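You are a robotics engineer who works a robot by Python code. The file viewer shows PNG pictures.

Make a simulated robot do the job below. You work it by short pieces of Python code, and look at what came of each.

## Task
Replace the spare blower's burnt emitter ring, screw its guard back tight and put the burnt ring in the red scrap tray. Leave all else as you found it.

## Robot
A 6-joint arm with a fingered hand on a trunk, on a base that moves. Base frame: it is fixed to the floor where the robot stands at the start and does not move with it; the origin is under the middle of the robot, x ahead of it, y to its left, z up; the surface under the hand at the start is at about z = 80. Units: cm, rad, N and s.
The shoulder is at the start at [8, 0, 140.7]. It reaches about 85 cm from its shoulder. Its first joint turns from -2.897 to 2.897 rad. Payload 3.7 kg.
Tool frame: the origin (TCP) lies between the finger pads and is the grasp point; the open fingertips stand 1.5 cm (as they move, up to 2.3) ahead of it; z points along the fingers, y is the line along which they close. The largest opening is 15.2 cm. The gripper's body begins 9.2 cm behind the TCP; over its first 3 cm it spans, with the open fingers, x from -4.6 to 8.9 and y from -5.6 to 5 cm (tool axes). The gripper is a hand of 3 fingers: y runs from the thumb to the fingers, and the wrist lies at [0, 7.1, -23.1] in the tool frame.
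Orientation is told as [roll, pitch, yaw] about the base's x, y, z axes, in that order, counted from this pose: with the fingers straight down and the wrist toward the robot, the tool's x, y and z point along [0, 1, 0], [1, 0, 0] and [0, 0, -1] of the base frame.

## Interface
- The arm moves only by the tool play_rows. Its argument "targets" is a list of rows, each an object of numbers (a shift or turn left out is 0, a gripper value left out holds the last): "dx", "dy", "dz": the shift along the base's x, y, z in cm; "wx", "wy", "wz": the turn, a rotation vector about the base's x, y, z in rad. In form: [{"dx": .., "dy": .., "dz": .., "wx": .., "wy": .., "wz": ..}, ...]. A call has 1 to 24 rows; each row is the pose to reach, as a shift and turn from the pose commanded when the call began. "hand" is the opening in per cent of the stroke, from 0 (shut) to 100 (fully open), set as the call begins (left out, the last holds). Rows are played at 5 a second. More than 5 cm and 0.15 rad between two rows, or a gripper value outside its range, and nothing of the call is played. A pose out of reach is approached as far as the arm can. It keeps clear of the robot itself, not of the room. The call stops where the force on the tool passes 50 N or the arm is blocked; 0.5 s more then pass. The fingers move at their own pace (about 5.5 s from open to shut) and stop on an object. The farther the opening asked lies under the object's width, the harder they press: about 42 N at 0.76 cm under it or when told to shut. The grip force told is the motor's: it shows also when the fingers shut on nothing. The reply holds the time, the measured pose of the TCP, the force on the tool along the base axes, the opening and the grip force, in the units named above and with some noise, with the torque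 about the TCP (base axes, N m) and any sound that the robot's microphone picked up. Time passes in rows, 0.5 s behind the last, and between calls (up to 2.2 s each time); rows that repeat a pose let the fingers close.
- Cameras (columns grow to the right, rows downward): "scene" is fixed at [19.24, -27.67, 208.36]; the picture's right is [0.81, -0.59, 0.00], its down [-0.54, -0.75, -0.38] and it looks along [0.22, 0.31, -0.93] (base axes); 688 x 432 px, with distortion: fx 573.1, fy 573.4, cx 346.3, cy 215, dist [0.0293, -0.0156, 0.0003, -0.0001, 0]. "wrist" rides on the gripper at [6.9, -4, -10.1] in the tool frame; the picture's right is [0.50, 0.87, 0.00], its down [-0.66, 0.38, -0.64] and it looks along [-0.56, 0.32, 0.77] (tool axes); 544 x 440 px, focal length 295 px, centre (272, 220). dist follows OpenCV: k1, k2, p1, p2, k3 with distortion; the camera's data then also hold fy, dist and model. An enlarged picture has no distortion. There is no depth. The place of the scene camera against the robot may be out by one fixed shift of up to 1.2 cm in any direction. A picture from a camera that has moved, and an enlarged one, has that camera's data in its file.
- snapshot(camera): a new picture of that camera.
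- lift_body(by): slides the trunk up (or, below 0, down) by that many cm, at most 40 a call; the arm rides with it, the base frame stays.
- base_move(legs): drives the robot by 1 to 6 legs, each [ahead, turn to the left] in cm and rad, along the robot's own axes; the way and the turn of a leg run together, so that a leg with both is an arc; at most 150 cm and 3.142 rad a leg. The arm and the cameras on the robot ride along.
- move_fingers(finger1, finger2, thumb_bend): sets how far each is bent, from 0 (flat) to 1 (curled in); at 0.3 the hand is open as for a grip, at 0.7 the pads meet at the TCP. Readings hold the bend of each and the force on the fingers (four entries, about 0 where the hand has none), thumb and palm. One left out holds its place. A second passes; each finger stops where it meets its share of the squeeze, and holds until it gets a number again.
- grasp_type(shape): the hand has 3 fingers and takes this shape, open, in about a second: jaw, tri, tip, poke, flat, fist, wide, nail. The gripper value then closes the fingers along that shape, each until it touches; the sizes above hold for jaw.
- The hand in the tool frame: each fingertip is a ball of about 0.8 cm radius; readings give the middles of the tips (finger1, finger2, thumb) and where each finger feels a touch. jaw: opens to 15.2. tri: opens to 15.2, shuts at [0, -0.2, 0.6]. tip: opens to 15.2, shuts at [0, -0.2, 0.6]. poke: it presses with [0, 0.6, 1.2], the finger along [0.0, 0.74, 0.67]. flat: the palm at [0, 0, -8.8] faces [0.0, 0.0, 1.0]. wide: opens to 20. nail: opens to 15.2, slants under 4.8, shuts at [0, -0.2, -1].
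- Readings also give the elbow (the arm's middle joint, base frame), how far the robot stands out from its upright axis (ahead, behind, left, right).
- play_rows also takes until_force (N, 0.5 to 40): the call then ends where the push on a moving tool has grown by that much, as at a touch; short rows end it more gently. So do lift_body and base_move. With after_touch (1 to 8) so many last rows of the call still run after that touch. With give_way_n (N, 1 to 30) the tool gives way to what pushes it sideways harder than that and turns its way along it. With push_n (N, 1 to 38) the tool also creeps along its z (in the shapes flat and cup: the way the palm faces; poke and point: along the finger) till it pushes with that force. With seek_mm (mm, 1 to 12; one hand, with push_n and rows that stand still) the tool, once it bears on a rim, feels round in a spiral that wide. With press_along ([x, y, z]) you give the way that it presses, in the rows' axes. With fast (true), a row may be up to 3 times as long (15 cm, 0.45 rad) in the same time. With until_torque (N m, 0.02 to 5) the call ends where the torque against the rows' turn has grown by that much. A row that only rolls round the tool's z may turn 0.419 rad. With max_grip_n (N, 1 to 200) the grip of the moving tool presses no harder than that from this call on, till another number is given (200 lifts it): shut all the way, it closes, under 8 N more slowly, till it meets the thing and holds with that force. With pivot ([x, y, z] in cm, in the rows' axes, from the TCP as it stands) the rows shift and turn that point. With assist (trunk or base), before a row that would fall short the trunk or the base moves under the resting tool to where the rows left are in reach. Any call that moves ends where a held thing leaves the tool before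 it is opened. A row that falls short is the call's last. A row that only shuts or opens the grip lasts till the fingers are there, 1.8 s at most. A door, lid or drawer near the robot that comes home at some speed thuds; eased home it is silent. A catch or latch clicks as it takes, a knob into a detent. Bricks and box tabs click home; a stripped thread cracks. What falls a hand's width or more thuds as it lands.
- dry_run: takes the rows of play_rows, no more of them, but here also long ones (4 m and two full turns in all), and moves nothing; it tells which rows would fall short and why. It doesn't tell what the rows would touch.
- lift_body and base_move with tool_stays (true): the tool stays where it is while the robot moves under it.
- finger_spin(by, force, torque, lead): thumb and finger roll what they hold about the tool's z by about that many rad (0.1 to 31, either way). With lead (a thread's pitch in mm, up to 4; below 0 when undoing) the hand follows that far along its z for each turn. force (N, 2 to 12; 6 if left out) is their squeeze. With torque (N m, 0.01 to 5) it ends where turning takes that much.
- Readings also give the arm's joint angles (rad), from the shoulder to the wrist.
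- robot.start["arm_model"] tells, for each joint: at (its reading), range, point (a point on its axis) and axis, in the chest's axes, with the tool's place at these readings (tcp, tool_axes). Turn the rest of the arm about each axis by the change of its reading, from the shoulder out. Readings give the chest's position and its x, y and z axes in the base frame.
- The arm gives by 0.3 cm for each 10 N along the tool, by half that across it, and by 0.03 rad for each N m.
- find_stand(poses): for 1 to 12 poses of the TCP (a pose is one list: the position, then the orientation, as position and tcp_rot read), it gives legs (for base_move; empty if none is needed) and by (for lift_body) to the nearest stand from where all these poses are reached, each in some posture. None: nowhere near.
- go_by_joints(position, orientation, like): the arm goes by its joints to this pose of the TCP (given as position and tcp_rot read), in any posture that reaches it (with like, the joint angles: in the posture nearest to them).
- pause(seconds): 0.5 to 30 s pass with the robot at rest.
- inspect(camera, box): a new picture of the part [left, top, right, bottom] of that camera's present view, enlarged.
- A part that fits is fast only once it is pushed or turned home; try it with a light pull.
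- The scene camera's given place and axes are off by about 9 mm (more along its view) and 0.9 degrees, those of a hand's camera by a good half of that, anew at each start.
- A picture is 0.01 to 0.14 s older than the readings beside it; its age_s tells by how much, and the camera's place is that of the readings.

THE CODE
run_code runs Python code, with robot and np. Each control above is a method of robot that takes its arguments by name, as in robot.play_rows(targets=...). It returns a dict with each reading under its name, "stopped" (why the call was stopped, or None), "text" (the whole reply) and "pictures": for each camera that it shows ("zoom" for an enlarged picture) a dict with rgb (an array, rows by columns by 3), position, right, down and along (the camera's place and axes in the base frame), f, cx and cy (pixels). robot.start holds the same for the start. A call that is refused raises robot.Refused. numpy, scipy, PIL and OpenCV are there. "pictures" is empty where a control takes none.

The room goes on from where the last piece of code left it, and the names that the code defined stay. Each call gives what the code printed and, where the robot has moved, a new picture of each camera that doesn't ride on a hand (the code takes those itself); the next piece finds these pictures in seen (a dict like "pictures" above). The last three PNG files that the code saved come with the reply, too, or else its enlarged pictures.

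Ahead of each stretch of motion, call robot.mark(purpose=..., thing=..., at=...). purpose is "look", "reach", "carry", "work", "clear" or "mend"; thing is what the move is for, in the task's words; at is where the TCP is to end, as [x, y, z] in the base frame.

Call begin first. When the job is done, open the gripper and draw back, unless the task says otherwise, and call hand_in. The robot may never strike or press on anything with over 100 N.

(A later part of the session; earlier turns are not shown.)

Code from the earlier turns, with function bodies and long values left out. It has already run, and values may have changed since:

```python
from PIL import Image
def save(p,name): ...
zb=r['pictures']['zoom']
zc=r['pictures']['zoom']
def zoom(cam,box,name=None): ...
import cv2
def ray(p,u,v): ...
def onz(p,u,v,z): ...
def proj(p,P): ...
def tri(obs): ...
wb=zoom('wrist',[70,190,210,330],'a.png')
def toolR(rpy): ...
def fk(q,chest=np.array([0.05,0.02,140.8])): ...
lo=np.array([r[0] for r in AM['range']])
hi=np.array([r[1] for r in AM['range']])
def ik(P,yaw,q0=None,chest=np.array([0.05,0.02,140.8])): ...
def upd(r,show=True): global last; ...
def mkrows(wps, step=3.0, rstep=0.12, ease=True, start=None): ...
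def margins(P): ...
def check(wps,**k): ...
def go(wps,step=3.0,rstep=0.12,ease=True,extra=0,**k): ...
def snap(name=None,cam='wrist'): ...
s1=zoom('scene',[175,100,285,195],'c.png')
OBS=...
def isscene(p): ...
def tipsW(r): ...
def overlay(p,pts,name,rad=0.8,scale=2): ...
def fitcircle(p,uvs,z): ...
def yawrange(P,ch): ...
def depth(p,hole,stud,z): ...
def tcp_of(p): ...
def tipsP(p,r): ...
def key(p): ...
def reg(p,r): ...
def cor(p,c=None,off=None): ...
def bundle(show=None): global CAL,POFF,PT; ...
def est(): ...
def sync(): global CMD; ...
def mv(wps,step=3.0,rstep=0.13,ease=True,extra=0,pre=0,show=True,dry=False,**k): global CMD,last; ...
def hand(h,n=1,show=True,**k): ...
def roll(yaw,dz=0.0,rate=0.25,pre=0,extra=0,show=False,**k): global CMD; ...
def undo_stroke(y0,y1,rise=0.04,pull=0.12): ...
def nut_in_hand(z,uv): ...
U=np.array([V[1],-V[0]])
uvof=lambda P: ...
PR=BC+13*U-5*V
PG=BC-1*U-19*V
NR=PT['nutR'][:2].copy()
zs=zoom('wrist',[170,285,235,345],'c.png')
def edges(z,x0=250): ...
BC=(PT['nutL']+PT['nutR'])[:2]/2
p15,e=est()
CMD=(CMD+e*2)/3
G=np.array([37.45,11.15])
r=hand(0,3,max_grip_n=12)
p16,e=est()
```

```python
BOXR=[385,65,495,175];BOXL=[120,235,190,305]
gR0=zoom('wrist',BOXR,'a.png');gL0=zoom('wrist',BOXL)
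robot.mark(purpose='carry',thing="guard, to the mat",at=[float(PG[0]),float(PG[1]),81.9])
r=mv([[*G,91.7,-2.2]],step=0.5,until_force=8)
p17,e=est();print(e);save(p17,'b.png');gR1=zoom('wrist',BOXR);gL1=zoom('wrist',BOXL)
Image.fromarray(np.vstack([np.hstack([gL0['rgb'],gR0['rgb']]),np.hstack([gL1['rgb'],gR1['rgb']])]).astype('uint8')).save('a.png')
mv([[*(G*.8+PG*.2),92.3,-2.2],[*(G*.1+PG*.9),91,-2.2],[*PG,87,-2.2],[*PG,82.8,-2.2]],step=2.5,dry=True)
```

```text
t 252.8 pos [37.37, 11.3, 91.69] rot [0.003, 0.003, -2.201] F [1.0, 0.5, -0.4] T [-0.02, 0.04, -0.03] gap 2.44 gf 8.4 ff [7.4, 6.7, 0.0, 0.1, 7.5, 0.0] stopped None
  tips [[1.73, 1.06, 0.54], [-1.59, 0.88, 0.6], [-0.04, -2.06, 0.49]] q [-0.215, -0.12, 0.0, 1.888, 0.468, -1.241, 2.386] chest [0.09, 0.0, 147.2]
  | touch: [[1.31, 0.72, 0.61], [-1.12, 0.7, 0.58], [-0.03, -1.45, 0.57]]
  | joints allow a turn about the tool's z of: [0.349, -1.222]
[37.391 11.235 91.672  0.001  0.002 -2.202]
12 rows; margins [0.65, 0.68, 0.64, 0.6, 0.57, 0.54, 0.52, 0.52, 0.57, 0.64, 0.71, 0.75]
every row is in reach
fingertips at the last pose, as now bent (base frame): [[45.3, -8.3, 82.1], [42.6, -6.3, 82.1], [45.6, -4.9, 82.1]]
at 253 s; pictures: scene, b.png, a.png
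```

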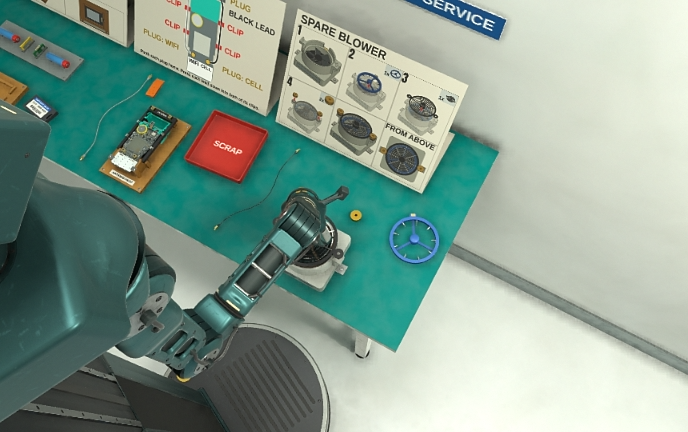

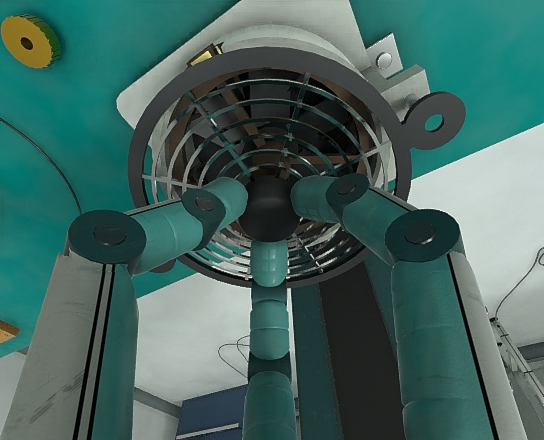

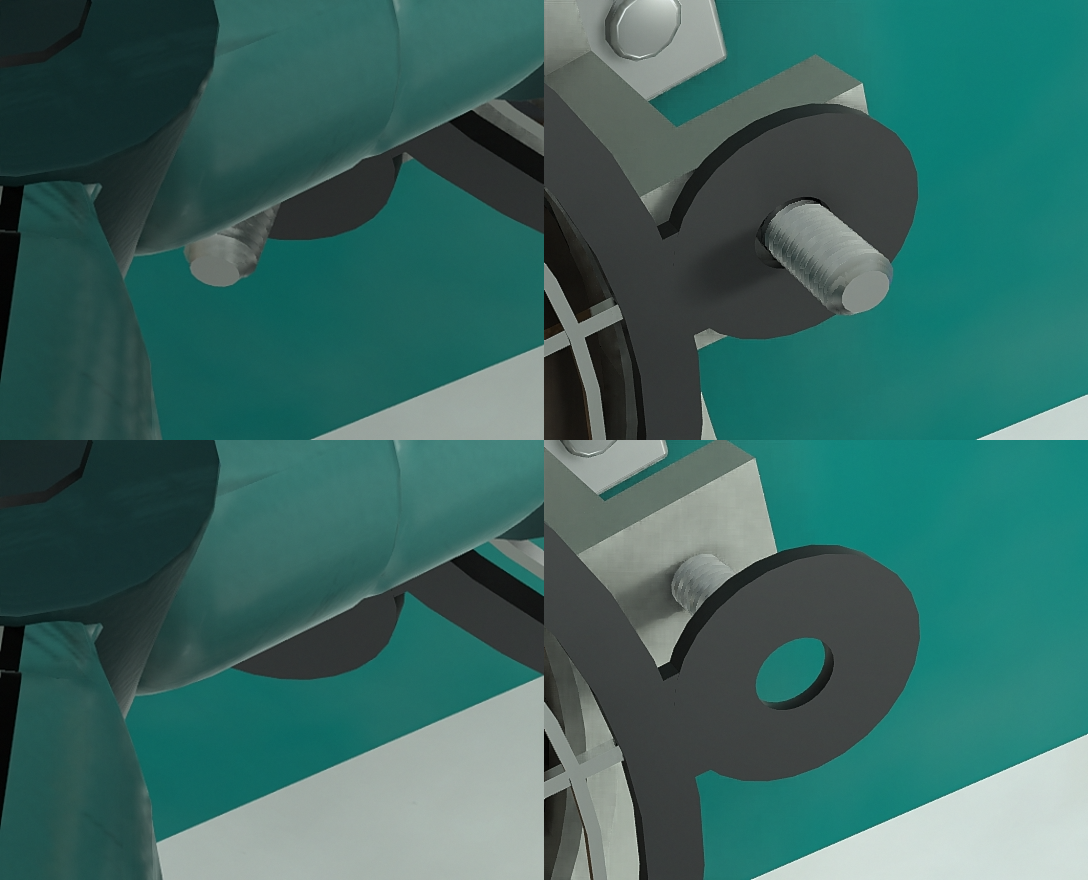

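```python
r=mv([[*(G*.8+PG*.2),92.4,-2.15],[*(G*.07+PG*.93),91.7,-1.92],[*PG,88.5,-1.9],[*PG,82.7,-1.9]],step=2.5)
p,e=est();print(e);save(p,'a.png')
r=mv([[*PG,81.2,-1.9]],step=0.2,until_force=2.5)
p18,e=est();print(e);save(p18,'b.png');gR2=zoom('wrist',BOXR,'c.png')
```

```text
t 255.6 pos [44.32, -6.48, 82.63] rot [0.001, 0.001, -1.898] F [0.1, 1.3, -1.0] T [-0.02, 0.02, 0.0] gap 2.49 gf 8.5 ff [8.2, 7.2, 0.0, 0.0, 9.0, 0.1] stopped None
  tips [[1.73, 1.06, 0.54], [-1.59, 0.88, 0.6], [0.02, -1.92, 0.52]] q [0.37, 0.25, 0.0, 1.094, 0.707, -1.424, 1.393] chest [0.09, -0.01, 147.2]
  | touch: [[1.27, 0.7, 0.62], [-1.09, 0.59, 0.62], [0.07, -1.41, 0.46]]
  | joints allow a turn about the tool's z of: [1.222, -4.712]
[44.304 -6.498 82.647  0.001 -0.    -1.898]
t 257.4 pos [44.28, -6.42, 81.89] rot [0.001, 0.001, -1.898] F [0.3, 0.5, 0.5] T [-0.01, 0.01, 0.0] gap 2.52 gf 10.2 ff [9.5, 8.0, 0.1, 0.0, 9.8, 0.0] stopped stopped in row 7: the force on the tool changed by as much as was asked; the commanded pose now lies on the row's line, as far along as the tool got
  tips [[1.73, 1.06, 0.54], [-1.59, 0.88, 0.6], [0.02, -1.92, 0.52]] q [0.368, 0.26, 0.0, 1.045, 0.71, -1.395, 1.37] chest [0.08, -0.02, 147.2]
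  | touch: [[1.26, 0.76, 0.57], [-1.13, 0.72, 0.64], [0.09, -1.46, 0.47]]
  | joints allow a turn about the tool's z of: [1.222, -1.396]
  | stopped in row 7: the force on the tool changed by as much as was asked; the commanded pose now lies on the row's line, as far along as the tool got
[44.39  -6.416 81.896  0.     0.001 -1.898]
at 257 s; pictures: scene, a.png, b.png, c.png
```

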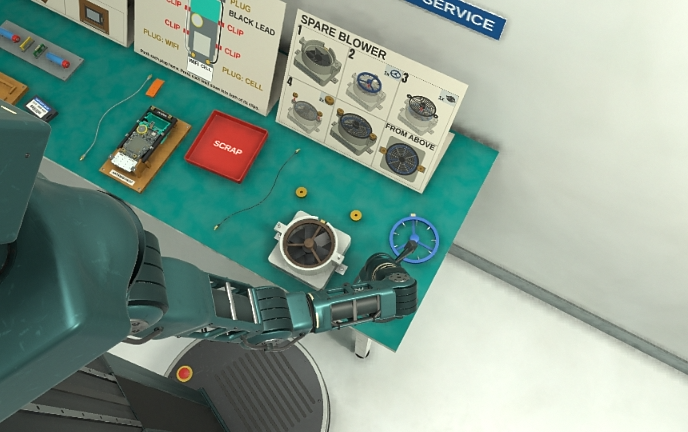

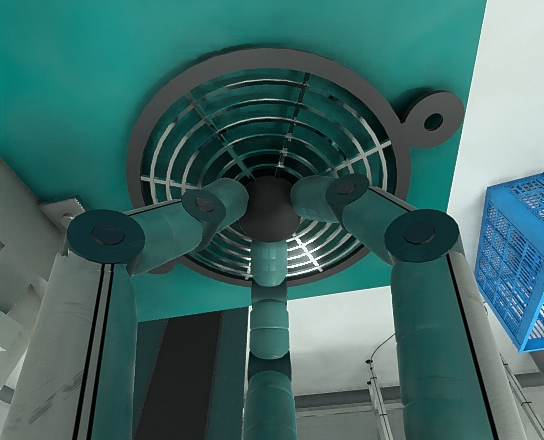

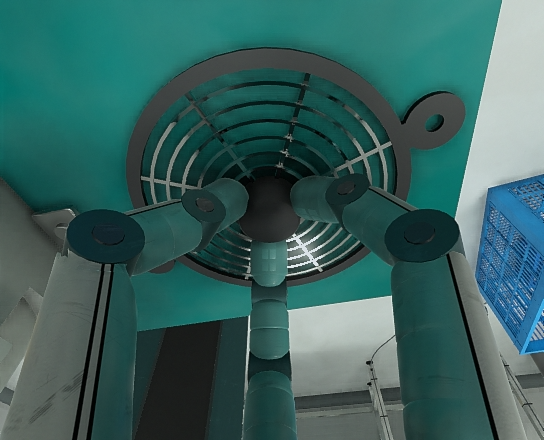

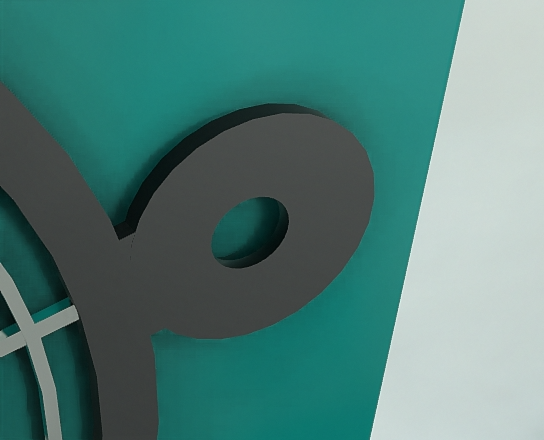

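```python
robot.mark(purpose='clear',thing="guard",at=[float(PG[0]),float(PG[1]),86])
hand(25,show=False)
p19,e=est();PGpose=e.copy();print(e);gR3=zoom('wrist',BOXR,'c.png')
zo=zoom('scene',[268,205,352,280],'a.png')
c1=cor(s1)
TC=[onz(c1,*uv,82.05) for uv in [(273,42),(520,139),(388,377),(134,266)]];print(TC);TR=np.mean(TC,0);print(TR,[np.linalg.norm(TC[i]-TC[i-1]) for i in range(4)])
cz=cor(zc)
print(fitcircle(zc,[(197,228),(481,232),(339,362),(300,100),(238,322),(440,322),(440,135)],80.8),onz(cz,333,86,80.8),PT['rhub'])
for ch in (147.2,143,141,139):
  print('chest',ch)
  for n,P in dict(ring=[58.85,-.9,81.7],tray=[*TR[:2],82],trayup=[*TR[:2],90],blow=[*G,87],blowup=[*G,93]).items():
    s=''
    for yaw in (-1.2,-1.5,-1.7,-1.9,-2.1,-2.3,-2.5,-2.7):
        q,er=ik(np.array(P),yaw,[-.4,0.2,0,1.7,0.6,-1.4,2.2],chest=np.array([0.05,0.02,ch]))
        m=np.minimum(q-lo,hi-q);m[2]=9
        s+=f' {yaw}:{m.min():.2f}(j{m.argmin()}){"!" if er>.1 else ""}'
    print(' ',n,s)
```

```text
[44.441 -6.464 81.845  0.    -0.    -1.9  ]
[array([39.633, 56.814, 82.05 ]), array([47.322, 43.308, 82.05 ]), array([33.607, 35.36 , 82.05 ]), array([26.126, 49.186, 82.05 ])]
[36.672 46.167 82.05 ] [np.float64(15.5119543276862), np.float64(15.54182972562377), np.float64(15.851831926956296), np.float64(15.720815331167785)]
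(array([58.834, -0.906,  5.8  ]), np.float64(0.12)) [62.552  4.022 80.8  ] [58.827 -0.963 81.516]
chest 147.2
  ring  -1.2:0.20(j3)! -1.5:0.20(j3)! -1.7:0.20(j3)! -1.9:0.20(j3)! -2.1:0.20(j3)! -2.3:0.20(j3)! -2.5:0.20(j3)! -2.7:0.20(j3)!
  tray  -1.2:0.20(j3)! -1.5:0.20(j3)! -1.7:0.20(j3)! -1.9:0.20(j3)! -2.1:-0.04(j6)! -2.3:-0.75(j6)! -2.5:-1.20(j6)! -2.7:-1.47(j6)!
  trayup  -1.2:0.20(j3)! -1.5:0.60(j3) -1.7:0.57(j6) -1.9:0.25(j6) -2.1:-0.09(j6) -2.3:-0.44(j6) -2.5:-0.77(j6) -2.7:-1.07(j6)
  blow  -1.2:0.29(j5) -1.5:0.47(j5) -1.7:0.59(j5) -1.9:0.73(j5) -2.1:0.82(j6) -2.3:0.59(j6) -2.5:0.31(j6) -2.7:-0.01(j6)
  blowup  -1.2:0.11(j5) -1.5:0.29(j5) -1.7:0.42(j5) -1.9:0.54(j5) -2.1:0.64(j3) -2.3:0.48(j6) -2.5:0.24(j6) -2.7:-0.03(j6)
chest 143
  ring  -1.2:0.20(j3)! -1.5:0.20(j3)! -1.7:0.20(j3)! -1.9:0.20(j3)! -2.1:0.20(j3)! -2.3:0.46(j3) -2.5:0.62(j3) -2.7:0.68(j6)
  tray  -1.2:0.20(j3)! -1.5:0.20(j3)! -1.7:0.20(j3)! -1.9:0.20(j3) -2.1:-0.07(j6) -2.3:-0.62(j6) -2.5:-1.07(j6)! -2.7:-1.36(j6)!
  trayup  -1.2:0.73(j3) -1.5:0.72(j6) -1.7:0.46(j6) -1.9:0.19(j6) -2.1:-0.10(j6) -2.3:-0.39(j6) -2.5:-0.67(j6) -2.7:-0.93(j6)
  blow  -1.2:0.16(j5) -1.5:0.34(j5) -1.7:0.47(j5) -1.9:0.60(j5) -2.1:0.71(j3) -2.3:0.51(j6) -2.5:0.26(j6) -2.7:-0.02(j6)
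  blowup  -1.2:-0.00(j5) -1.5:0.17(j5) -1.7:0.29(j5) -1.9:0.41(j5) -2.1:0.51(j3) -2.3:0.42(j6) -2.5:0.20(j6) -2.7:-0.04(j6)
chest 141
  ring  -1.2:0.20(j3)! -1.5:0.20(j3)! -1.7:0.20(j3)! -1.9:0.20(j3)! -2.1:0.52(j3) -2.3:0.69(j3) -2.5:0.79(j3) -2.7:0.61(j6)
  tray  -1.2:0.20(j3)! -1.5:0.33(j3) -1.7:0.52(j3) -1.9:0.30(j6) -2.1:-0.09(j6) -2.3:-0.48(j6) -2.5:-0.85(j6) -2.7:-1.19(j6)
  trayup  -1.2:0.77(j5) -1.5:0.67(j6) -1.7:0.43(j6) -1.9:0.17(j6) -2.1:-0.10(j6) -2.3:-0.38(j6) -2.5:-0.64(j6) -2.7:-0.89(j6)
  blow  -1.2:0.11(j5) -1.5:0.29(j5) -1.7:0.41(j5) -1.9:0.53(j5) -2.1:0.64(j3) -2.3:0.48(j6) -2.5:0.24(j6) -2.7:-0.03(j6)
  blowup  -1.2:-0.06(j5) -1.5:0.12(j5) -1.7:0.23(j5) -1.9:0.34(j5) -2.1:0.45(j3) -2.3:0.39(j6) -2.5:0.18(j6) -2.7:-0.05(j6)
chest 139
  ring  -1.2:0.20(j3)! -1.5:0.20(j3)! -1.7:0.20(j3)! -1.9:0.54(j3) -2.1:0.71(j3) -2.3:0.83(j3) -2.5:0.81(j6) -2.7:0.55(j6)
  tray  -1.2:0.20(j3) -1.5:0.62(j3) -1.7:0.56(j6) -1.9:0.25(j6) -2.1:-0.09(j6) -2.3:-0.44(j6) -2.5:-0.76(j6) -2.7:-1.06(j6)
  trayup  -1.2:0.71(j5) -1.5:0.63(j6) -1.7:0.40(j6) -1.9:0.15(j6) -2.1:-0.11(j6) -2.3:-0.36(j6) -2.5:-0.62(j6) -2.7:-0.85(j6)
  blow  -1.2:0.05(j5) -1.5:0.23(j5) -1.7:0.35(j5) -1.9:0.47(j5) -2.1:0.57(j3) -2.3:0.45(j6) -2.5:0.22(j6) -2.7:-0.04(j6)
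  blowup  -1.2:-0.11(j5) -1.5:0.06(j5) -1.7:0.17(j5) -1.9:0.28(j5) -2.1:0.38(j5) -2.3:0.36(j6) -2.5:0.16(j6) -2.7:-0.05(j6)
at 259 s; pictures: scene, c.png, a.png
```

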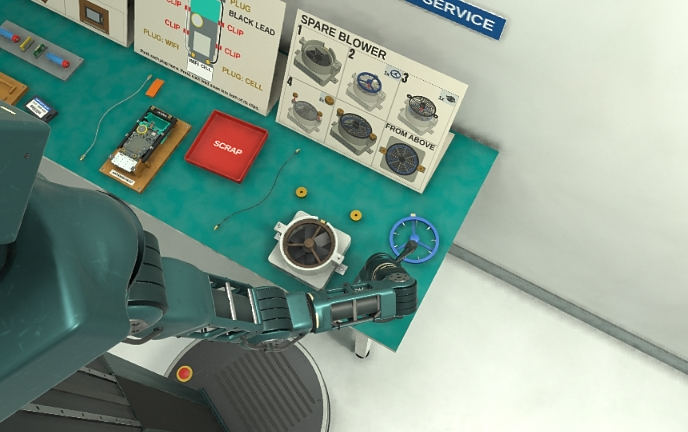

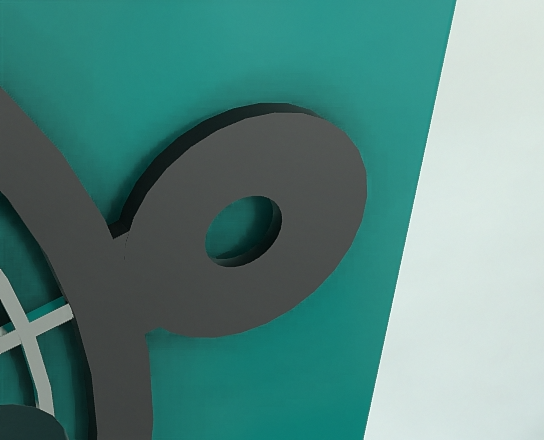

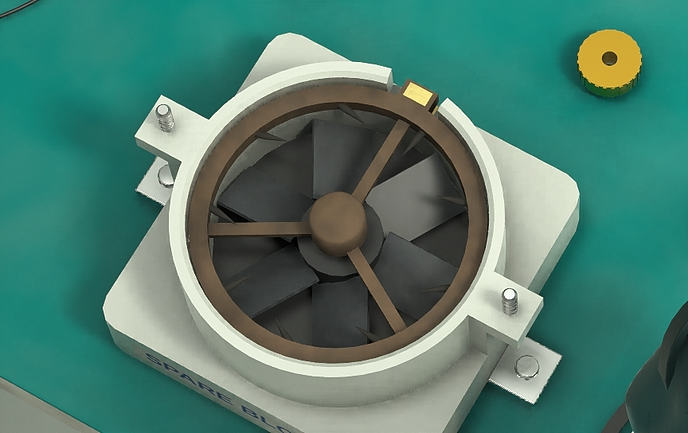

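```python
robot.mark(purpose='reach',thing="burnt emitter ring, by its hub",at=[float(G[0]),float(G[1]),87.2])
CMD=(CMD+e*2)/3
r=mv([[*CMD[:2],86,-1.9],[43.4,-4,92,-1.97],[38.6,8.5,93,-2.12],[*G,90.3,-2.15]],step=2.8,hand=23)
p20,e=est();print(e);save(p20,'a.png');z20=zoom('wrist',[215,110,325,220],'b.png');z20b=zoom('wrist',[130,20,400,260],'c.png')
```

```text
t 261.9 pos [37.42, 11.09, 90.38] rot [0.001, -0.004, -2.152] F [-0.7, 0.2, 0.3] T [-0.01, -0.02, 0.01] gap 3.36 gf 0.2 ff [0.0, 0.2, 0.0, 0.0, 0.1, 0.0] stopped None
  tips [[2.23, 1.29, 0.55], [-2.19, 1.25, 0.61], [-0.07, -2.52, 0.61]] q [-0.201, -0.112, 0.0, 1.84, 0.501, -1.239, 2.304] chest [0.09, -0.01, 147.2]
  | joints allow a turn about the tool's z of: [0.524, -1.222]
[37.426 11.076 90.476  0.001 -0.004 -2.151]
at 262 s; pictures: scene, a.png, b.png, c.png
```

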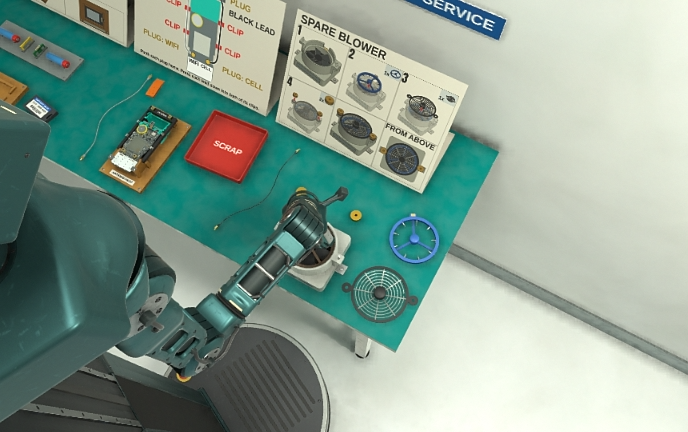

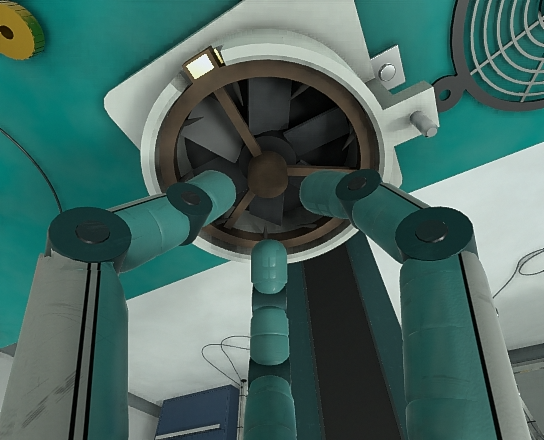

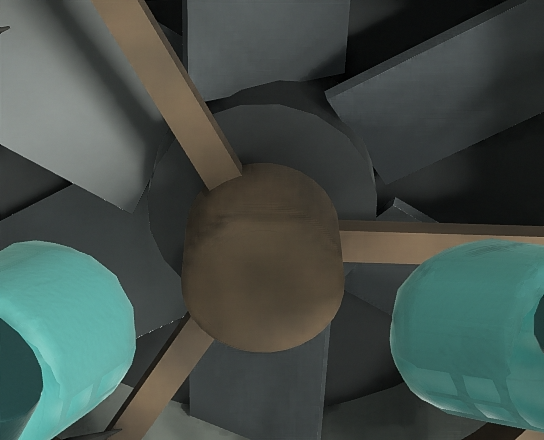

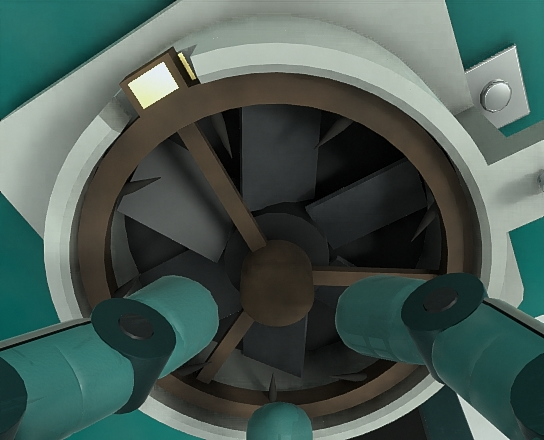

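```python
OBS['tab']=[(zo,418,94),(z20b,153,85)]
OBS['studR']=[(zo,509.5,294),(p20,431.5,131),(gR0,866-544,291)]
OBS['studL']+= [(zo,164,110),(gL0,214,268),(zs,240,323)]
OBS['fsR']=[(zo,527,366),(z20b,497,97),(zb,481,296)]
bundle(show=['tab','studR','studL','nutL','nutR','fsR','fs','rhub'])
BC=(PT['studL']+PT['studR'])[:2]/2;print(BC,np.linalg.norm(PT['studL']-PT['studR']))
c=cor(z20)
print('hub dia',np.linalg.norm(onz(c,182,275,86.6)-onz(c,345,275,86.6)))
d=c['position'][:2]-BC;d/=np.linalg.norm(d)
for zz in (85.2,85.4,85.6,85.8,86.6,86.8,87,87.2):print(zz,'near',proj(c,np.r_[BC+d*1.1,zz]),'far',proj(c,np.r_[BC-d*1.05,zz]),'spoke',proj(c,np.r_[BC+U*1.1,zz]))
```

```text
cal [ 0.046  0.676 -0.119 -0.003  0.003  0.009  0.093 -0.495 -0.241  0.003
  0.006  0.005] rms 0.6367107092000146 max 4.7145166416237405 
offs [ 0.005 -0.026 -0.133  0.05   0.138 -0.097  0.018 -0.029 -0.066  0.005
 -0.01   0.09  -0.091 -0.085  0.025  0.009  0.041  0.009 -0.013 -0.025
 -0.075 -0.029  0.067 -0.109]
nutL [34.308 18.072 89.032] [0.049 0.052 0.096]
nutR [40.605  4.107 88.99 ] [0.068 0.064 0.1  ]
fs [33.991 18.724 80.838] [0.056 0.056 0.145]
rhub [58.852 -0.971 81.495] [0.119 0.127 0.156]
studL [34.291 18.051 88.903] [0.042 0.043 0.079]
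tab [43.062 13.606 86.493] [0.062 0.084 0.207]
studR [40.621  4.104 88.962] [0.07  0.07  0.101]
fsR [40.872  3.442 80.905] [0.074 0.074 0.156]
[37.456 11.078] 15.316562314689998
hub dia 2.2422341393304754
85.2 near [261.492 145.459] far [261.609 276.984] spoke [224.577 153.931]
85.4 near [261.498 151.951] far [261.616 284.109] spoke [224.237 160.472]
85.6 near [261.504 158.565] far [261.622 291.358] spoke [223.892 167.136]
85.8 near [261.51  165.306] far [261.629 298.735] spoke [223.539 173.927]
86.6 near [261.535 193.612] far [261.656 329.592] spoke [222.06  202.437]
86.8 near [261.542 201.045] far [261.663 337.662] spoke [221.672 209.921]
87 near [261.549 208.628] far [261.67  345.882] spoke [221.275 217.557]
87.2 near [261.555 216.367] far [261.678 354.256] spoke [220.871 225.348]
at 262 s; pictures: none, as the robot has not moved
```

```python
CMD=(CMD+e*2)/3
r=mv([[*BC,87.15,-2.15]],step=0.7,until_force=3)
p21,e=est();print(e)
BOXT=[150,30,250,130];BOXH=[215,150,325,260]
oT0=zoom('wrist',BOXT)
r=hand(0,3,max_grip_n=12)
p22,e=est();Opose=e.copy();print(e,CMD);save(p22,'a.png')
oH=zoom('wrist',BOXH,'b.png');oT=zoom('wrist',BOXT,'c.png')
```

```text
t 263.7 pos [37.53, 11.04, 87.08] rot [0.002, -0.002, -2.15] F [0.3, -0.4, -1.4] T [0.01, -0.01, 0.01] gap 3.36 gf 0.0 ff [0.0, 0.1, 0.1, 0.0, 0.0, 0.0] stopped None
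  tips [[2.23, 1.29, 0.55], [-2.19, 1.25, 0.61], [-0.07, -2.52, 0.61]] q [-0.197, -0.106, 0.0, 1.705, 0.531, -1.127, 2.231] chest [0.09, -0.01, 147.2]
  | joints allow a turn about the tool's z of: [0.524, -1.396]
[37.521 11.031 87.131  0.    -0.003 -2.149]
t 265.3 pos [37.52, 11.04, 87.09] rot [0.002, -0.002, -2.15] F [0.3, 0.0, -0.1] T [0.0, 0.0, -0.01] gap 1.74 gf 12.2 ff [10.5, 10.5, 0.0, 0.0, 11.1, 0.1] stopped None
  tips [[1.4, 0.77, 0.58], [-1.5, 0.91, 0.61], [0.1, -1.52, 0.62]] q [-0.197, -0.106, 0.0, 1.707, 0.531, -1.127, 2.231] chest [0.08, 0.0, 147.2]
  | mean force: [0.21, 0.15, 0.1]
  | touch: [[0.82, 0.59, 0.57], [-0.95, 0.66, 0.61], [0.0, -0.92, 0.61]]
  | joints allow a turn about the tool's z of: [0.524, -1.396]
[37.503 11.031 87.144  0.001 -0.003 -2.149] [37.456 11.078 87.15   0.     0.    -2.15 ]
at 265 s; pictures: scene, a.png, b.png, c.png
```

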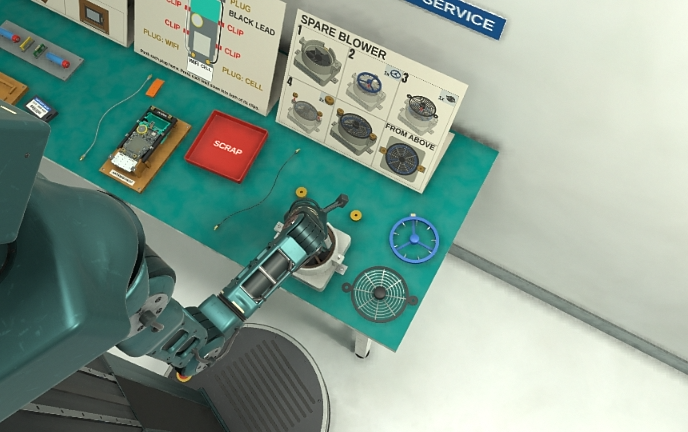

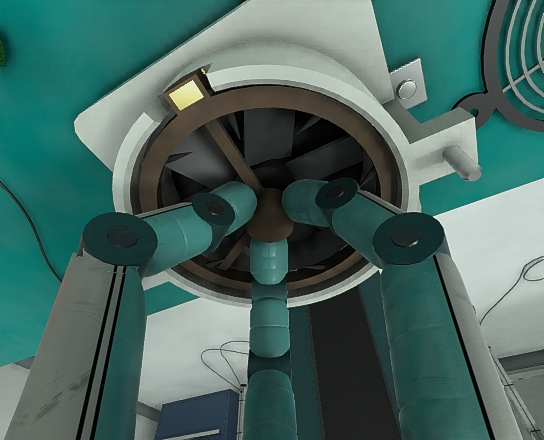

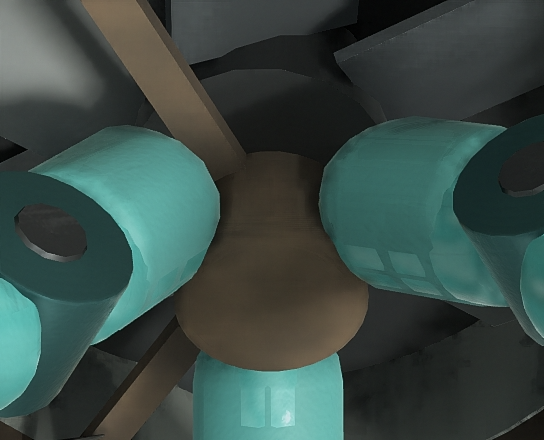

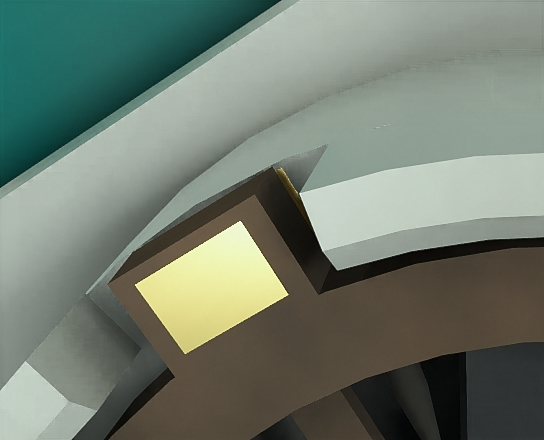

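```python
robot.mark(purpose='carry',thing="burnt emitter ring, to the red scrap tray",at=[float(TR[0]),float(TR[1]),81.9])
r=mv([[*BC,89.6,-2.15]],step=0.6,until_force=8)
if not r['stopped']:
    wp=[[*BC,92.2,-2.12],[37.3,19,94,-1.95],[*TR[:2],95.5,-1.5]]
    mv(wp,step=3.5,dry=True)
    r=mv(wp,step=3.5)
p23,e=est();print(e);save(p23,'a.png')
zoom('scene',[268,205,352,280],'b.png')
```

```text
t 267.0 pos [37.43, 11.17, 89.64] rot [0.002, -0.002, -2.15] F [-0.8, -0.3, 0.0] T [-0.02, -0.01, 0.0] gap 1.74 gf 12.0 ff [10.6, 10.5, 0.1, 0.0, 11.0, 0.0] stopped None
  tips [[1.4, 0.77, 0.58], [-1.5, 0.91, 0.61], [0.1, -1.52, 0.62]] q [-0.202, -0.113, 0.0, 1.805, 0.508, -1.204, 2.285] chest [0.09, 0.0, 147.2]
  | touch: [[0.93, 0.58, 0.62], [-1.1, 0.74, 0.53], [-0.07, -1.01, 0.53]]
  | joints allow a turn about the tool's z of: [0.524, -1.222]
12 rows; margins [0.7, 0.65, 0.63, 0.59, 0.57, 0.56, 0.56, 0.57, 0.59, 0.62, 0.66, 0.69]
every row is in reach
fingertips at the last pose, as now bent (base frame): [[38.1, 45.5, 94.8], [35.2, 45.2, 94.7], [36.5, 47.7, 94.8]]
t 269.9 pos [36.41, 46.17, 95.57] rot [-0.001, -0.004, -1.5] F [-0.2, -0.1, -0.3] T [-0.01, 0.0, 0.0] gap 1.69 gf 12.2 ff [11.2, 11.6, 0.1, 0.0, 11.2, 0.0] stopped None
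  tips [[1.4, 0.77, 0.58], [-1.5, 0.91, 0.61], [0.1, -1.52, 0.62]] q [-0.934, 0.611, 0.0, 0.995, 0.489, -1.093, 2.32] chest [0.09, -0.01, 147.27]
  | touch: [[0.84, 0.61, 0.66], [-0.98, 0.74, 0.66], [0.02, -1.06, 0.59]]
  | joints allow a turn about the tool's z of: [0.524, -0.698]
[36.53  46.177 95.536 -0.    -0.004 -1.499]
at 270 s; pictures: scene, a.png, b.png
```

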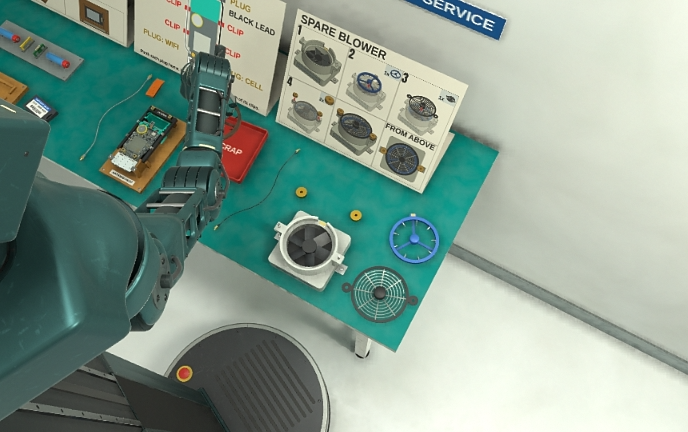

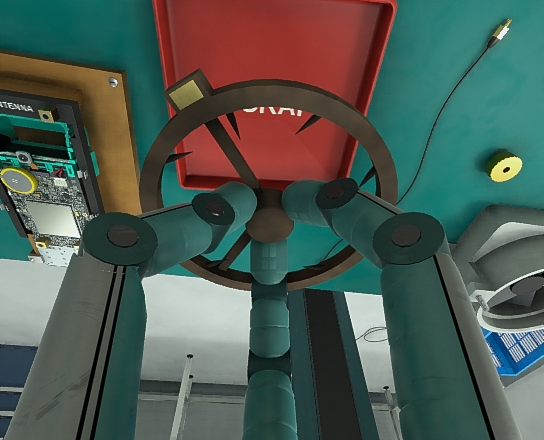

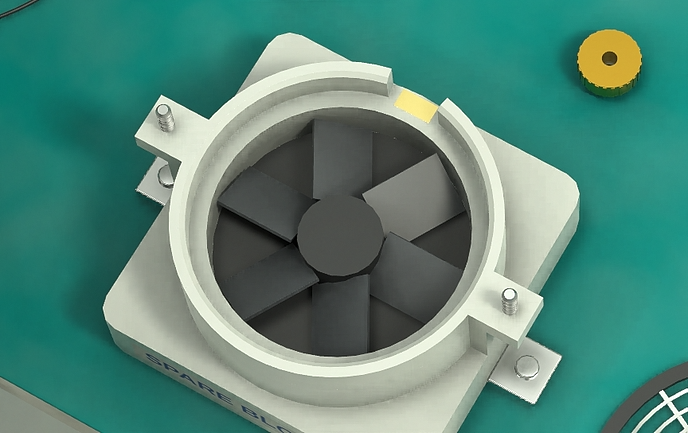

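```python
c=cor(p23)
print([onz(c,*uv,82.0) for uv in [(180,189),(399,-2),(153,0),(349,178)]])
cen=(onz(c,180,189,82)+onz(c,399,-2,82))/2;print(cen,TR)
assert np.linalg.norm(cen[:2]-TR[:2])<0.8
T2=(cen[:2]+TR[:2])/2
upd(robot.lift_body(by=-11));p=sync();print(CMD);save(p,'a.png')
r=mv([[*T2,82.8,-1.5],[*T2,81.4,-1.5]],step=0.3,until_force=2.5)
p,e=est();print(e);save(p,'b.png')
```

```text
[array([25.832, 49.137, 82.   ]), array([47.363, 43.296, 82.   ]), array([38.453, 56.278, 82.   ]), array([35.701, 36.547, 82.   ])]
[36.597 46.216 82.   ] [36.672 46.167 82.05 ]
t 271.7 pos [36.42, 46.21, 84.45] rot [-0.001, -0.002, -1.5] F [-0.2, 0.2, 0.7] T [-0.01, 0.01, 0.02] gap 1.69 gf 12.4 ff [11.2, 11.6, 0.1, 0.0, 11.2, 0.0] stopped None
  tips [[1.4, 0.77, 0.58], [-1.5, 0.91, 0.61], [0.1, -1.52, 0.62]] q [-0.934, 0.611, 0.0, 0.993, 0.49, -1.089, 2.32] chest [-0.08, -0.01, 136.19]
  | touch: [[0.82, 0.64, 0.64], [-0.95, 0.63, 0.64], [-0.05, -1.04, 0.57]]
[36.434 46.194 84.535 -0.001 -0.002 -1.5  ]
t 274.5 pos [36.59, 46.17, 81.88] rot [0.006, 0.005, -1.501] F [0.1, 0.2, 0.6] T [0.05, 0.03, -0.01] gap 1.69 gf 12.3 ff [11.8, 12.3, 0.0, 0.0, 10.4, 0.1] stopped stopped in row 11: the force on the tool changed by as much as was asked; the commanded pose now lies on the row's line, as far along as the tool got
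  tips [[1.4, 0.77, 0.58], [-1.5, 0.91, 0.61], [-0.04, -1.62, 0.64]] q [-0.93, 0.625, 0.0, 0.866, 0.525, -0.988, 2.248] chest [-0.06, 0.01, 136.18]
  | touch: [[0.93, 0.63, 0.62], [-1.03, 0.63, 0.55], [0.03, -0.95, 0.54]]
  | joints allow a turn about the tool's z of: [0.524, -0.524]
  | stopped in row 11: the force on the tool changed by as much as was asked; the commanded pose now lies on the row's line, as far along as the tool got
[36.603 46.217 82.003  0.005  0.005 -1.5  ]
at 274 s; pictures: scene, a.png, b.png
```

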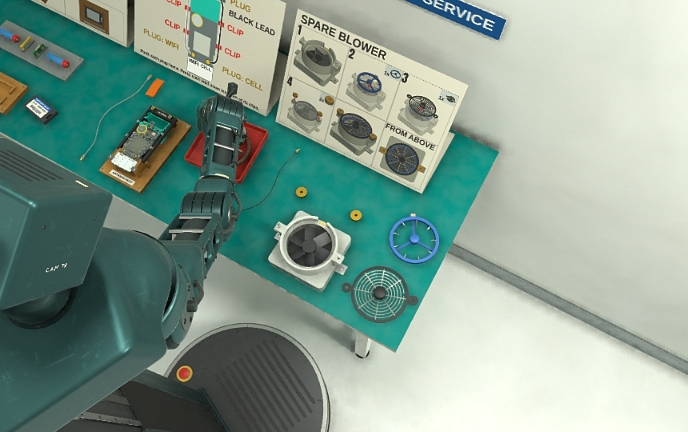

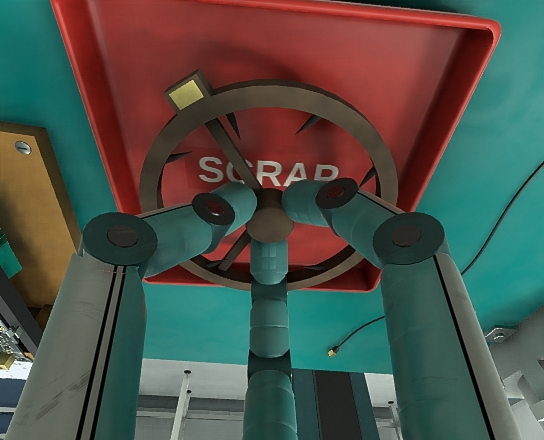

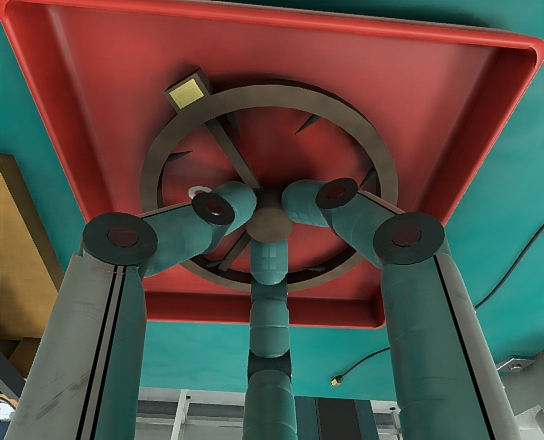

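```python
robot.mark(purpose='clear',thing="burnt emitter ring",at=[float(T2[0]),float(T2[1]),86])
hand(23,show=False)
NB=np.array([58.84,-0.93])
robot.mark(purpose='reach',thing="new emitter ring, by its hub",at=[58.84,-0.93,81.65])
wp=[[*CMD[:2],85,-1.5],[39.5,39.5,88.5,-1.53],[56,4.5,88,-1.63],[*NB,84.8,-1.65]]
mv(wp+[[*NB,81.6,-1.65]],step=4,dry=True)
r=mv(wp,step=3.6)
p24,e=est();print(e);save(p24,'a.png');z24=zoom('wrist',[215,110,325,220],'b.png');z24b=zoom('wrist',[130,20,400,260],'c.png')
```

```text
17 rows; margins [0.7, 0.65, 0.65, 0.63, 0.57, 0.52, 0.47, 0.43, 0.39, 0.35, 0.32, 0.3, 0.29, 0.29, 0.35, 0.48, 0.52]
every row is in reach
fingertips at the last pose, as now bent (base frame): [[61.0, -2.4, 81.0], [56.6, -2.1, 81.0], [59.2, 1.6, 81.0]]
t 279.7 pos [58.84, -1.01, 84.78] rot [0.0, 0.002, -1.645] F [-0.4, 0.4, -0.4] T [0.01, -0.01, 0.0] gap 3.59 gf 0.2 ff [0.0, 0.1, 0.0, 0.0, 0.0, 0.0] stopped None
  tips [[2.24, 1.33, 0.59], [-2.35, 1.33, 0.55], [0.0, -2.53, 0.62]] q [0.159, 0.717, 0.0, 0.799, 0.698, -1.585, 1.47] chest [-0.08, -0.01, 136.19]
  | joints allow a turn about the tool's z of: [1.396, -0.349]
[58.838 -1.01  84.832 -0.     0.002 -1.644]
at 280 s; pictures: scene, a.png, b.png, c.png
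```

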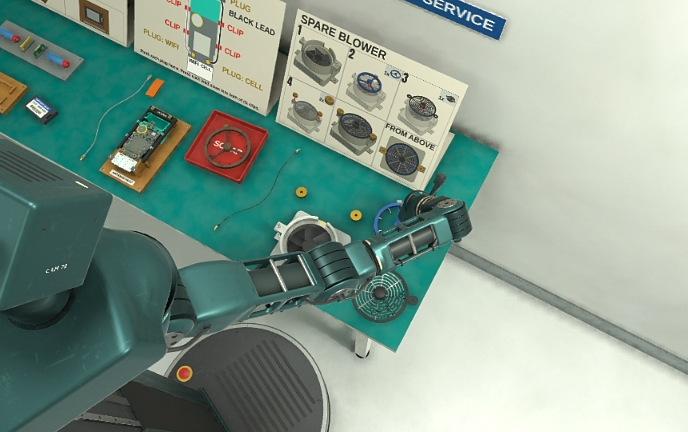

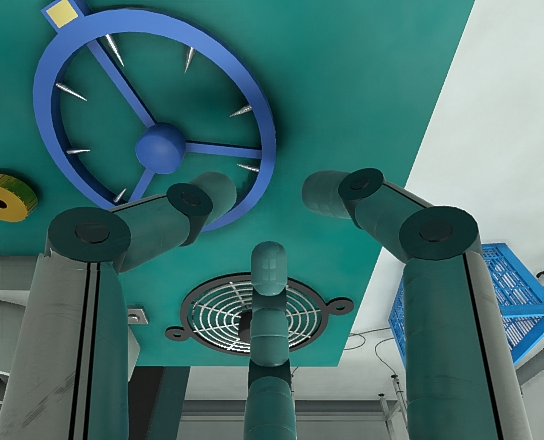

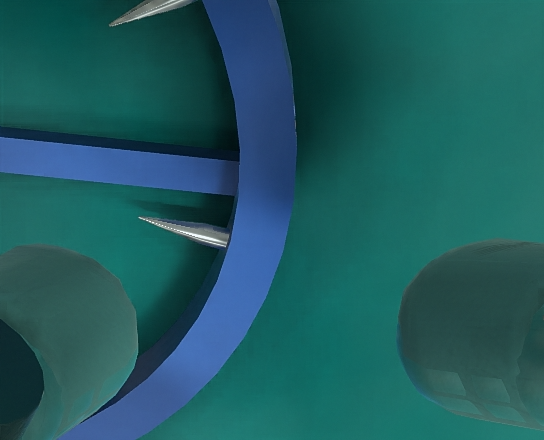

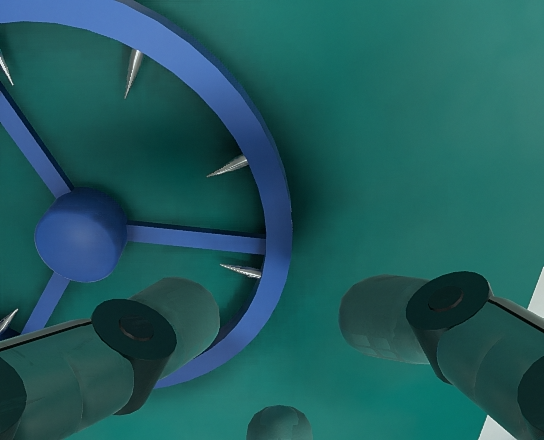

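```python
z25=zoom('wrist',[20,0,290,240],'a.png')
z25t=zoom('wrist',[30,0,110,70],'b.png')
zs25=zoom('scene',[335,165,475,275],'c.png')
```

```text
at 280 s; pictures: a.png, b.png, c.png
```

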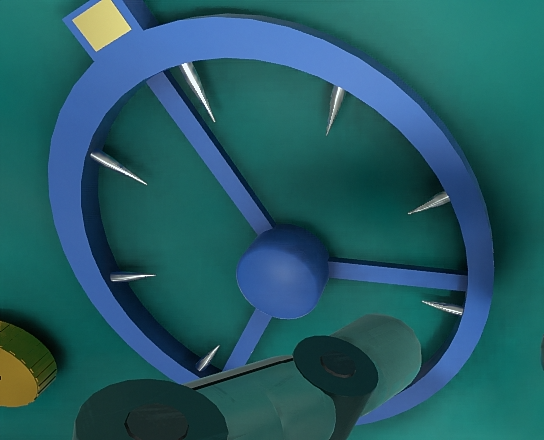

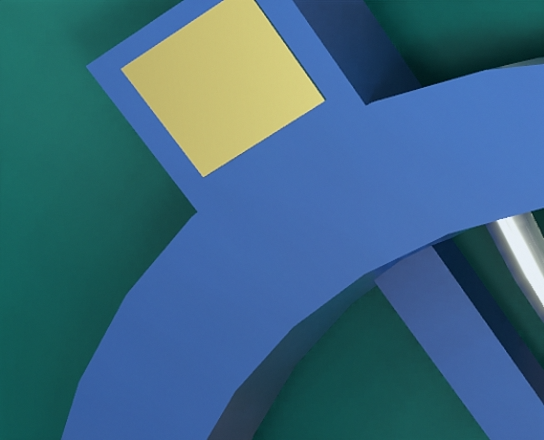

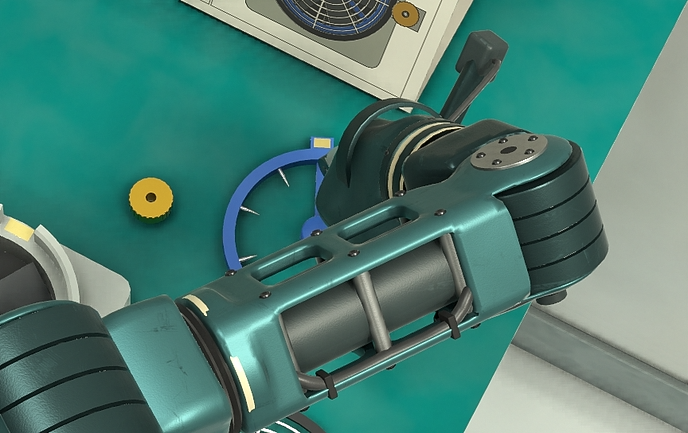

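```python
inner=[(81,185),(95,115),(220,58),(341,86),(449,191),(466,272),(110,281),(146,80),(463,314)]
for zz in (80.8,80.95,81.1):print(zz,fitcircle(z25,inner,zz))
print(fitcircle(z20b,[(275,104),(178,130),(105,245),(448,262),(122,185),(275,396),(420,175)],86.47))
f,_=fitcircle(z25,inner,80.95);NB=f[:2]
tb=onz(cor(z25t),225,85,80.97);print(tb,tri([(cor(z25t),225,85),(cor(zs25),322,143)]))
ang=np.arctan2(*(tb[:2]-NB)[::-1]);print(np.degrees(ang),np.linalg.norm(tb[:2]-NB),uvof(NB))
yN=-2.15+ang-np.radians(24.27);print(yN)
assert abs(yN+1.65)<.15
robot.mark(purpose='reach',thing="new emitter ring, by its hub",at=[float(NB[0]),float(NB[1]),81.65])
CMD=(CMD+e*2)/3
r=mv([[*NB,84.3,yN]],step=2)
p26,e=est();print(e);save(p26,'a.png');z26b=zoom('wrist',[130,20,400,260],'b.png')
```

```text
80.8 (array([58.002,  4.65 ,  5.11 ]), np.float64(0.14))
80.95 (array([58.093,  4.628,  5.056]), np.float64(0.14))
81.1 (array([58.185,  4.607,  5.001]), np.float64(0.14))
(array([37.685, 11.043,  4.895]), np.float64(0.14))
[62.042  9.312 80.97 ] (array([62.085,  8.904, 81.222]), [0.27, 0.27])
49.86785706320094 6.125461242224626 [ 16.13  -14.399]
-1.7032331127922575
t 280.8 pos [58.01, 4.66, 84.38] rot [-0.005, -0.003, -1.704] F [0.1, 0.1, 0.7] T [-0.02, -0.01, -0.01] gap 3.59 gf 0.0 ff [0.0, 0.0, 0.1, 0.0, 0.0, 0.0] stopped None
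  tips [[2.24, 1.33, 0.59], [-2.35, 1.33, 0.55], [0.0, -2.53, 0.62]] q [0.044, 0.639, 0.0, 0.932, 0.693, -1.518, 1.642] chest [-0.06, 0.0, 136.19]
  | joints allow a turn about the tool's z of: [1.222, -0.524]
[58.071  4.682 84.394 -0.005 -0.004 -1.702]
at 281 s; pictures: scene, a.png, b.png
```

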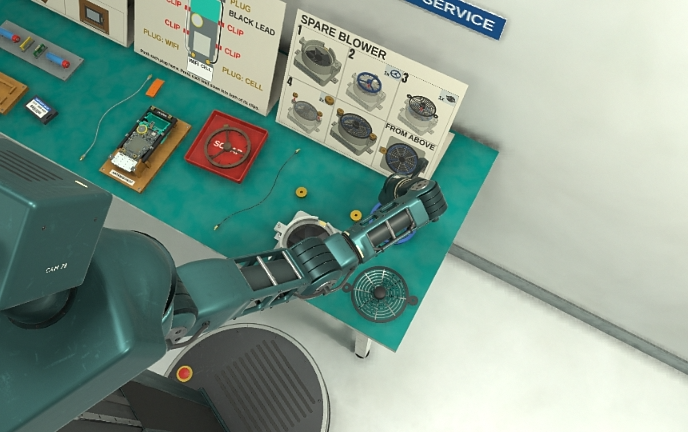

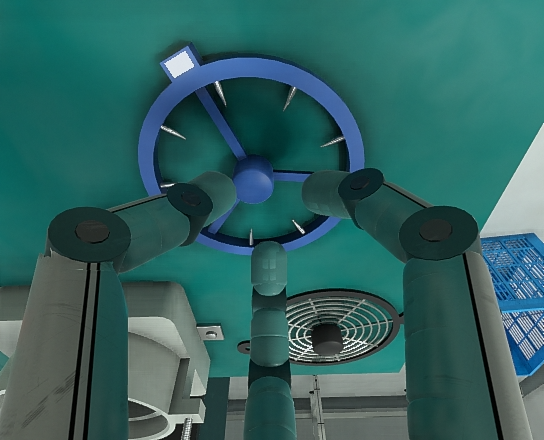

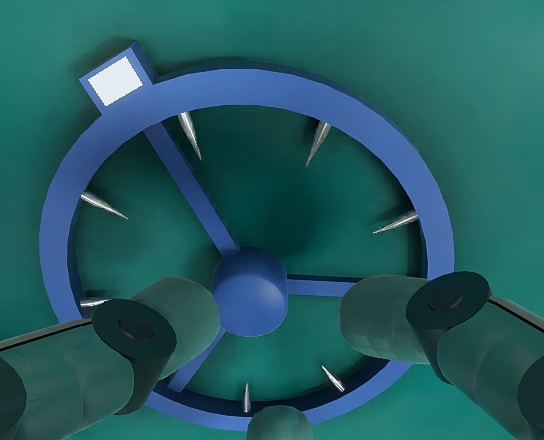

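```python
def ringfit(p,z,cen,rad=(4.6,5.3)):
    # rectify to the plane z and return it
    c=cor(p);s=40;xs=np.arange(-8*s,8*s)/s
    X,Y=np.meshgrid(xs,xs);P=np.stack([cen[0]-Y,cen[1]-X,np.full_like(X,z)],-1)
    uv=proj(c,P.reshape(-1,3)).reshape(*X.shape,2).astype('float32')
    im=cv2.remap(np.asarray(p['rgb']).astype('uint8'),uv[...,0],uv[...,1],cv2.INTER_LINEAR)
    for r_ in (1.1,5.0,5.75):cv2.circle(im,(8*s,8*s),int(r_*s),(255,255,0),1)
    return im
inner=[(245,105),(145,129),(68,240),(82,188),(333,123),(416,211),(427,262),(250,402),(330,385),(180,391)]
f,er=fitcircle(z26b,inner,80.95);print(f,er)
tb=onz(cor(z26b),116,81,80.97);print(tb,np.degrees(np.arctan2(*(tb[:2]-f[:2])[::-1])))
Image.fromarray(np.hstack([ringfit(z25,80.95,NB),ringfit(z26b,80.95,NB)])).save('a.png')
Image.fromarray(np.hstack([ringfit(z20b,86.47,BC),ringfit(z26b,80.95,f[:2])])).save('b.png')
```

```text
[58.185  5.634  4.865] 0.18
[61.958 10.16  80.97 ] 50.18031629167598
at 281 s; pictures: a.png, b.png
```

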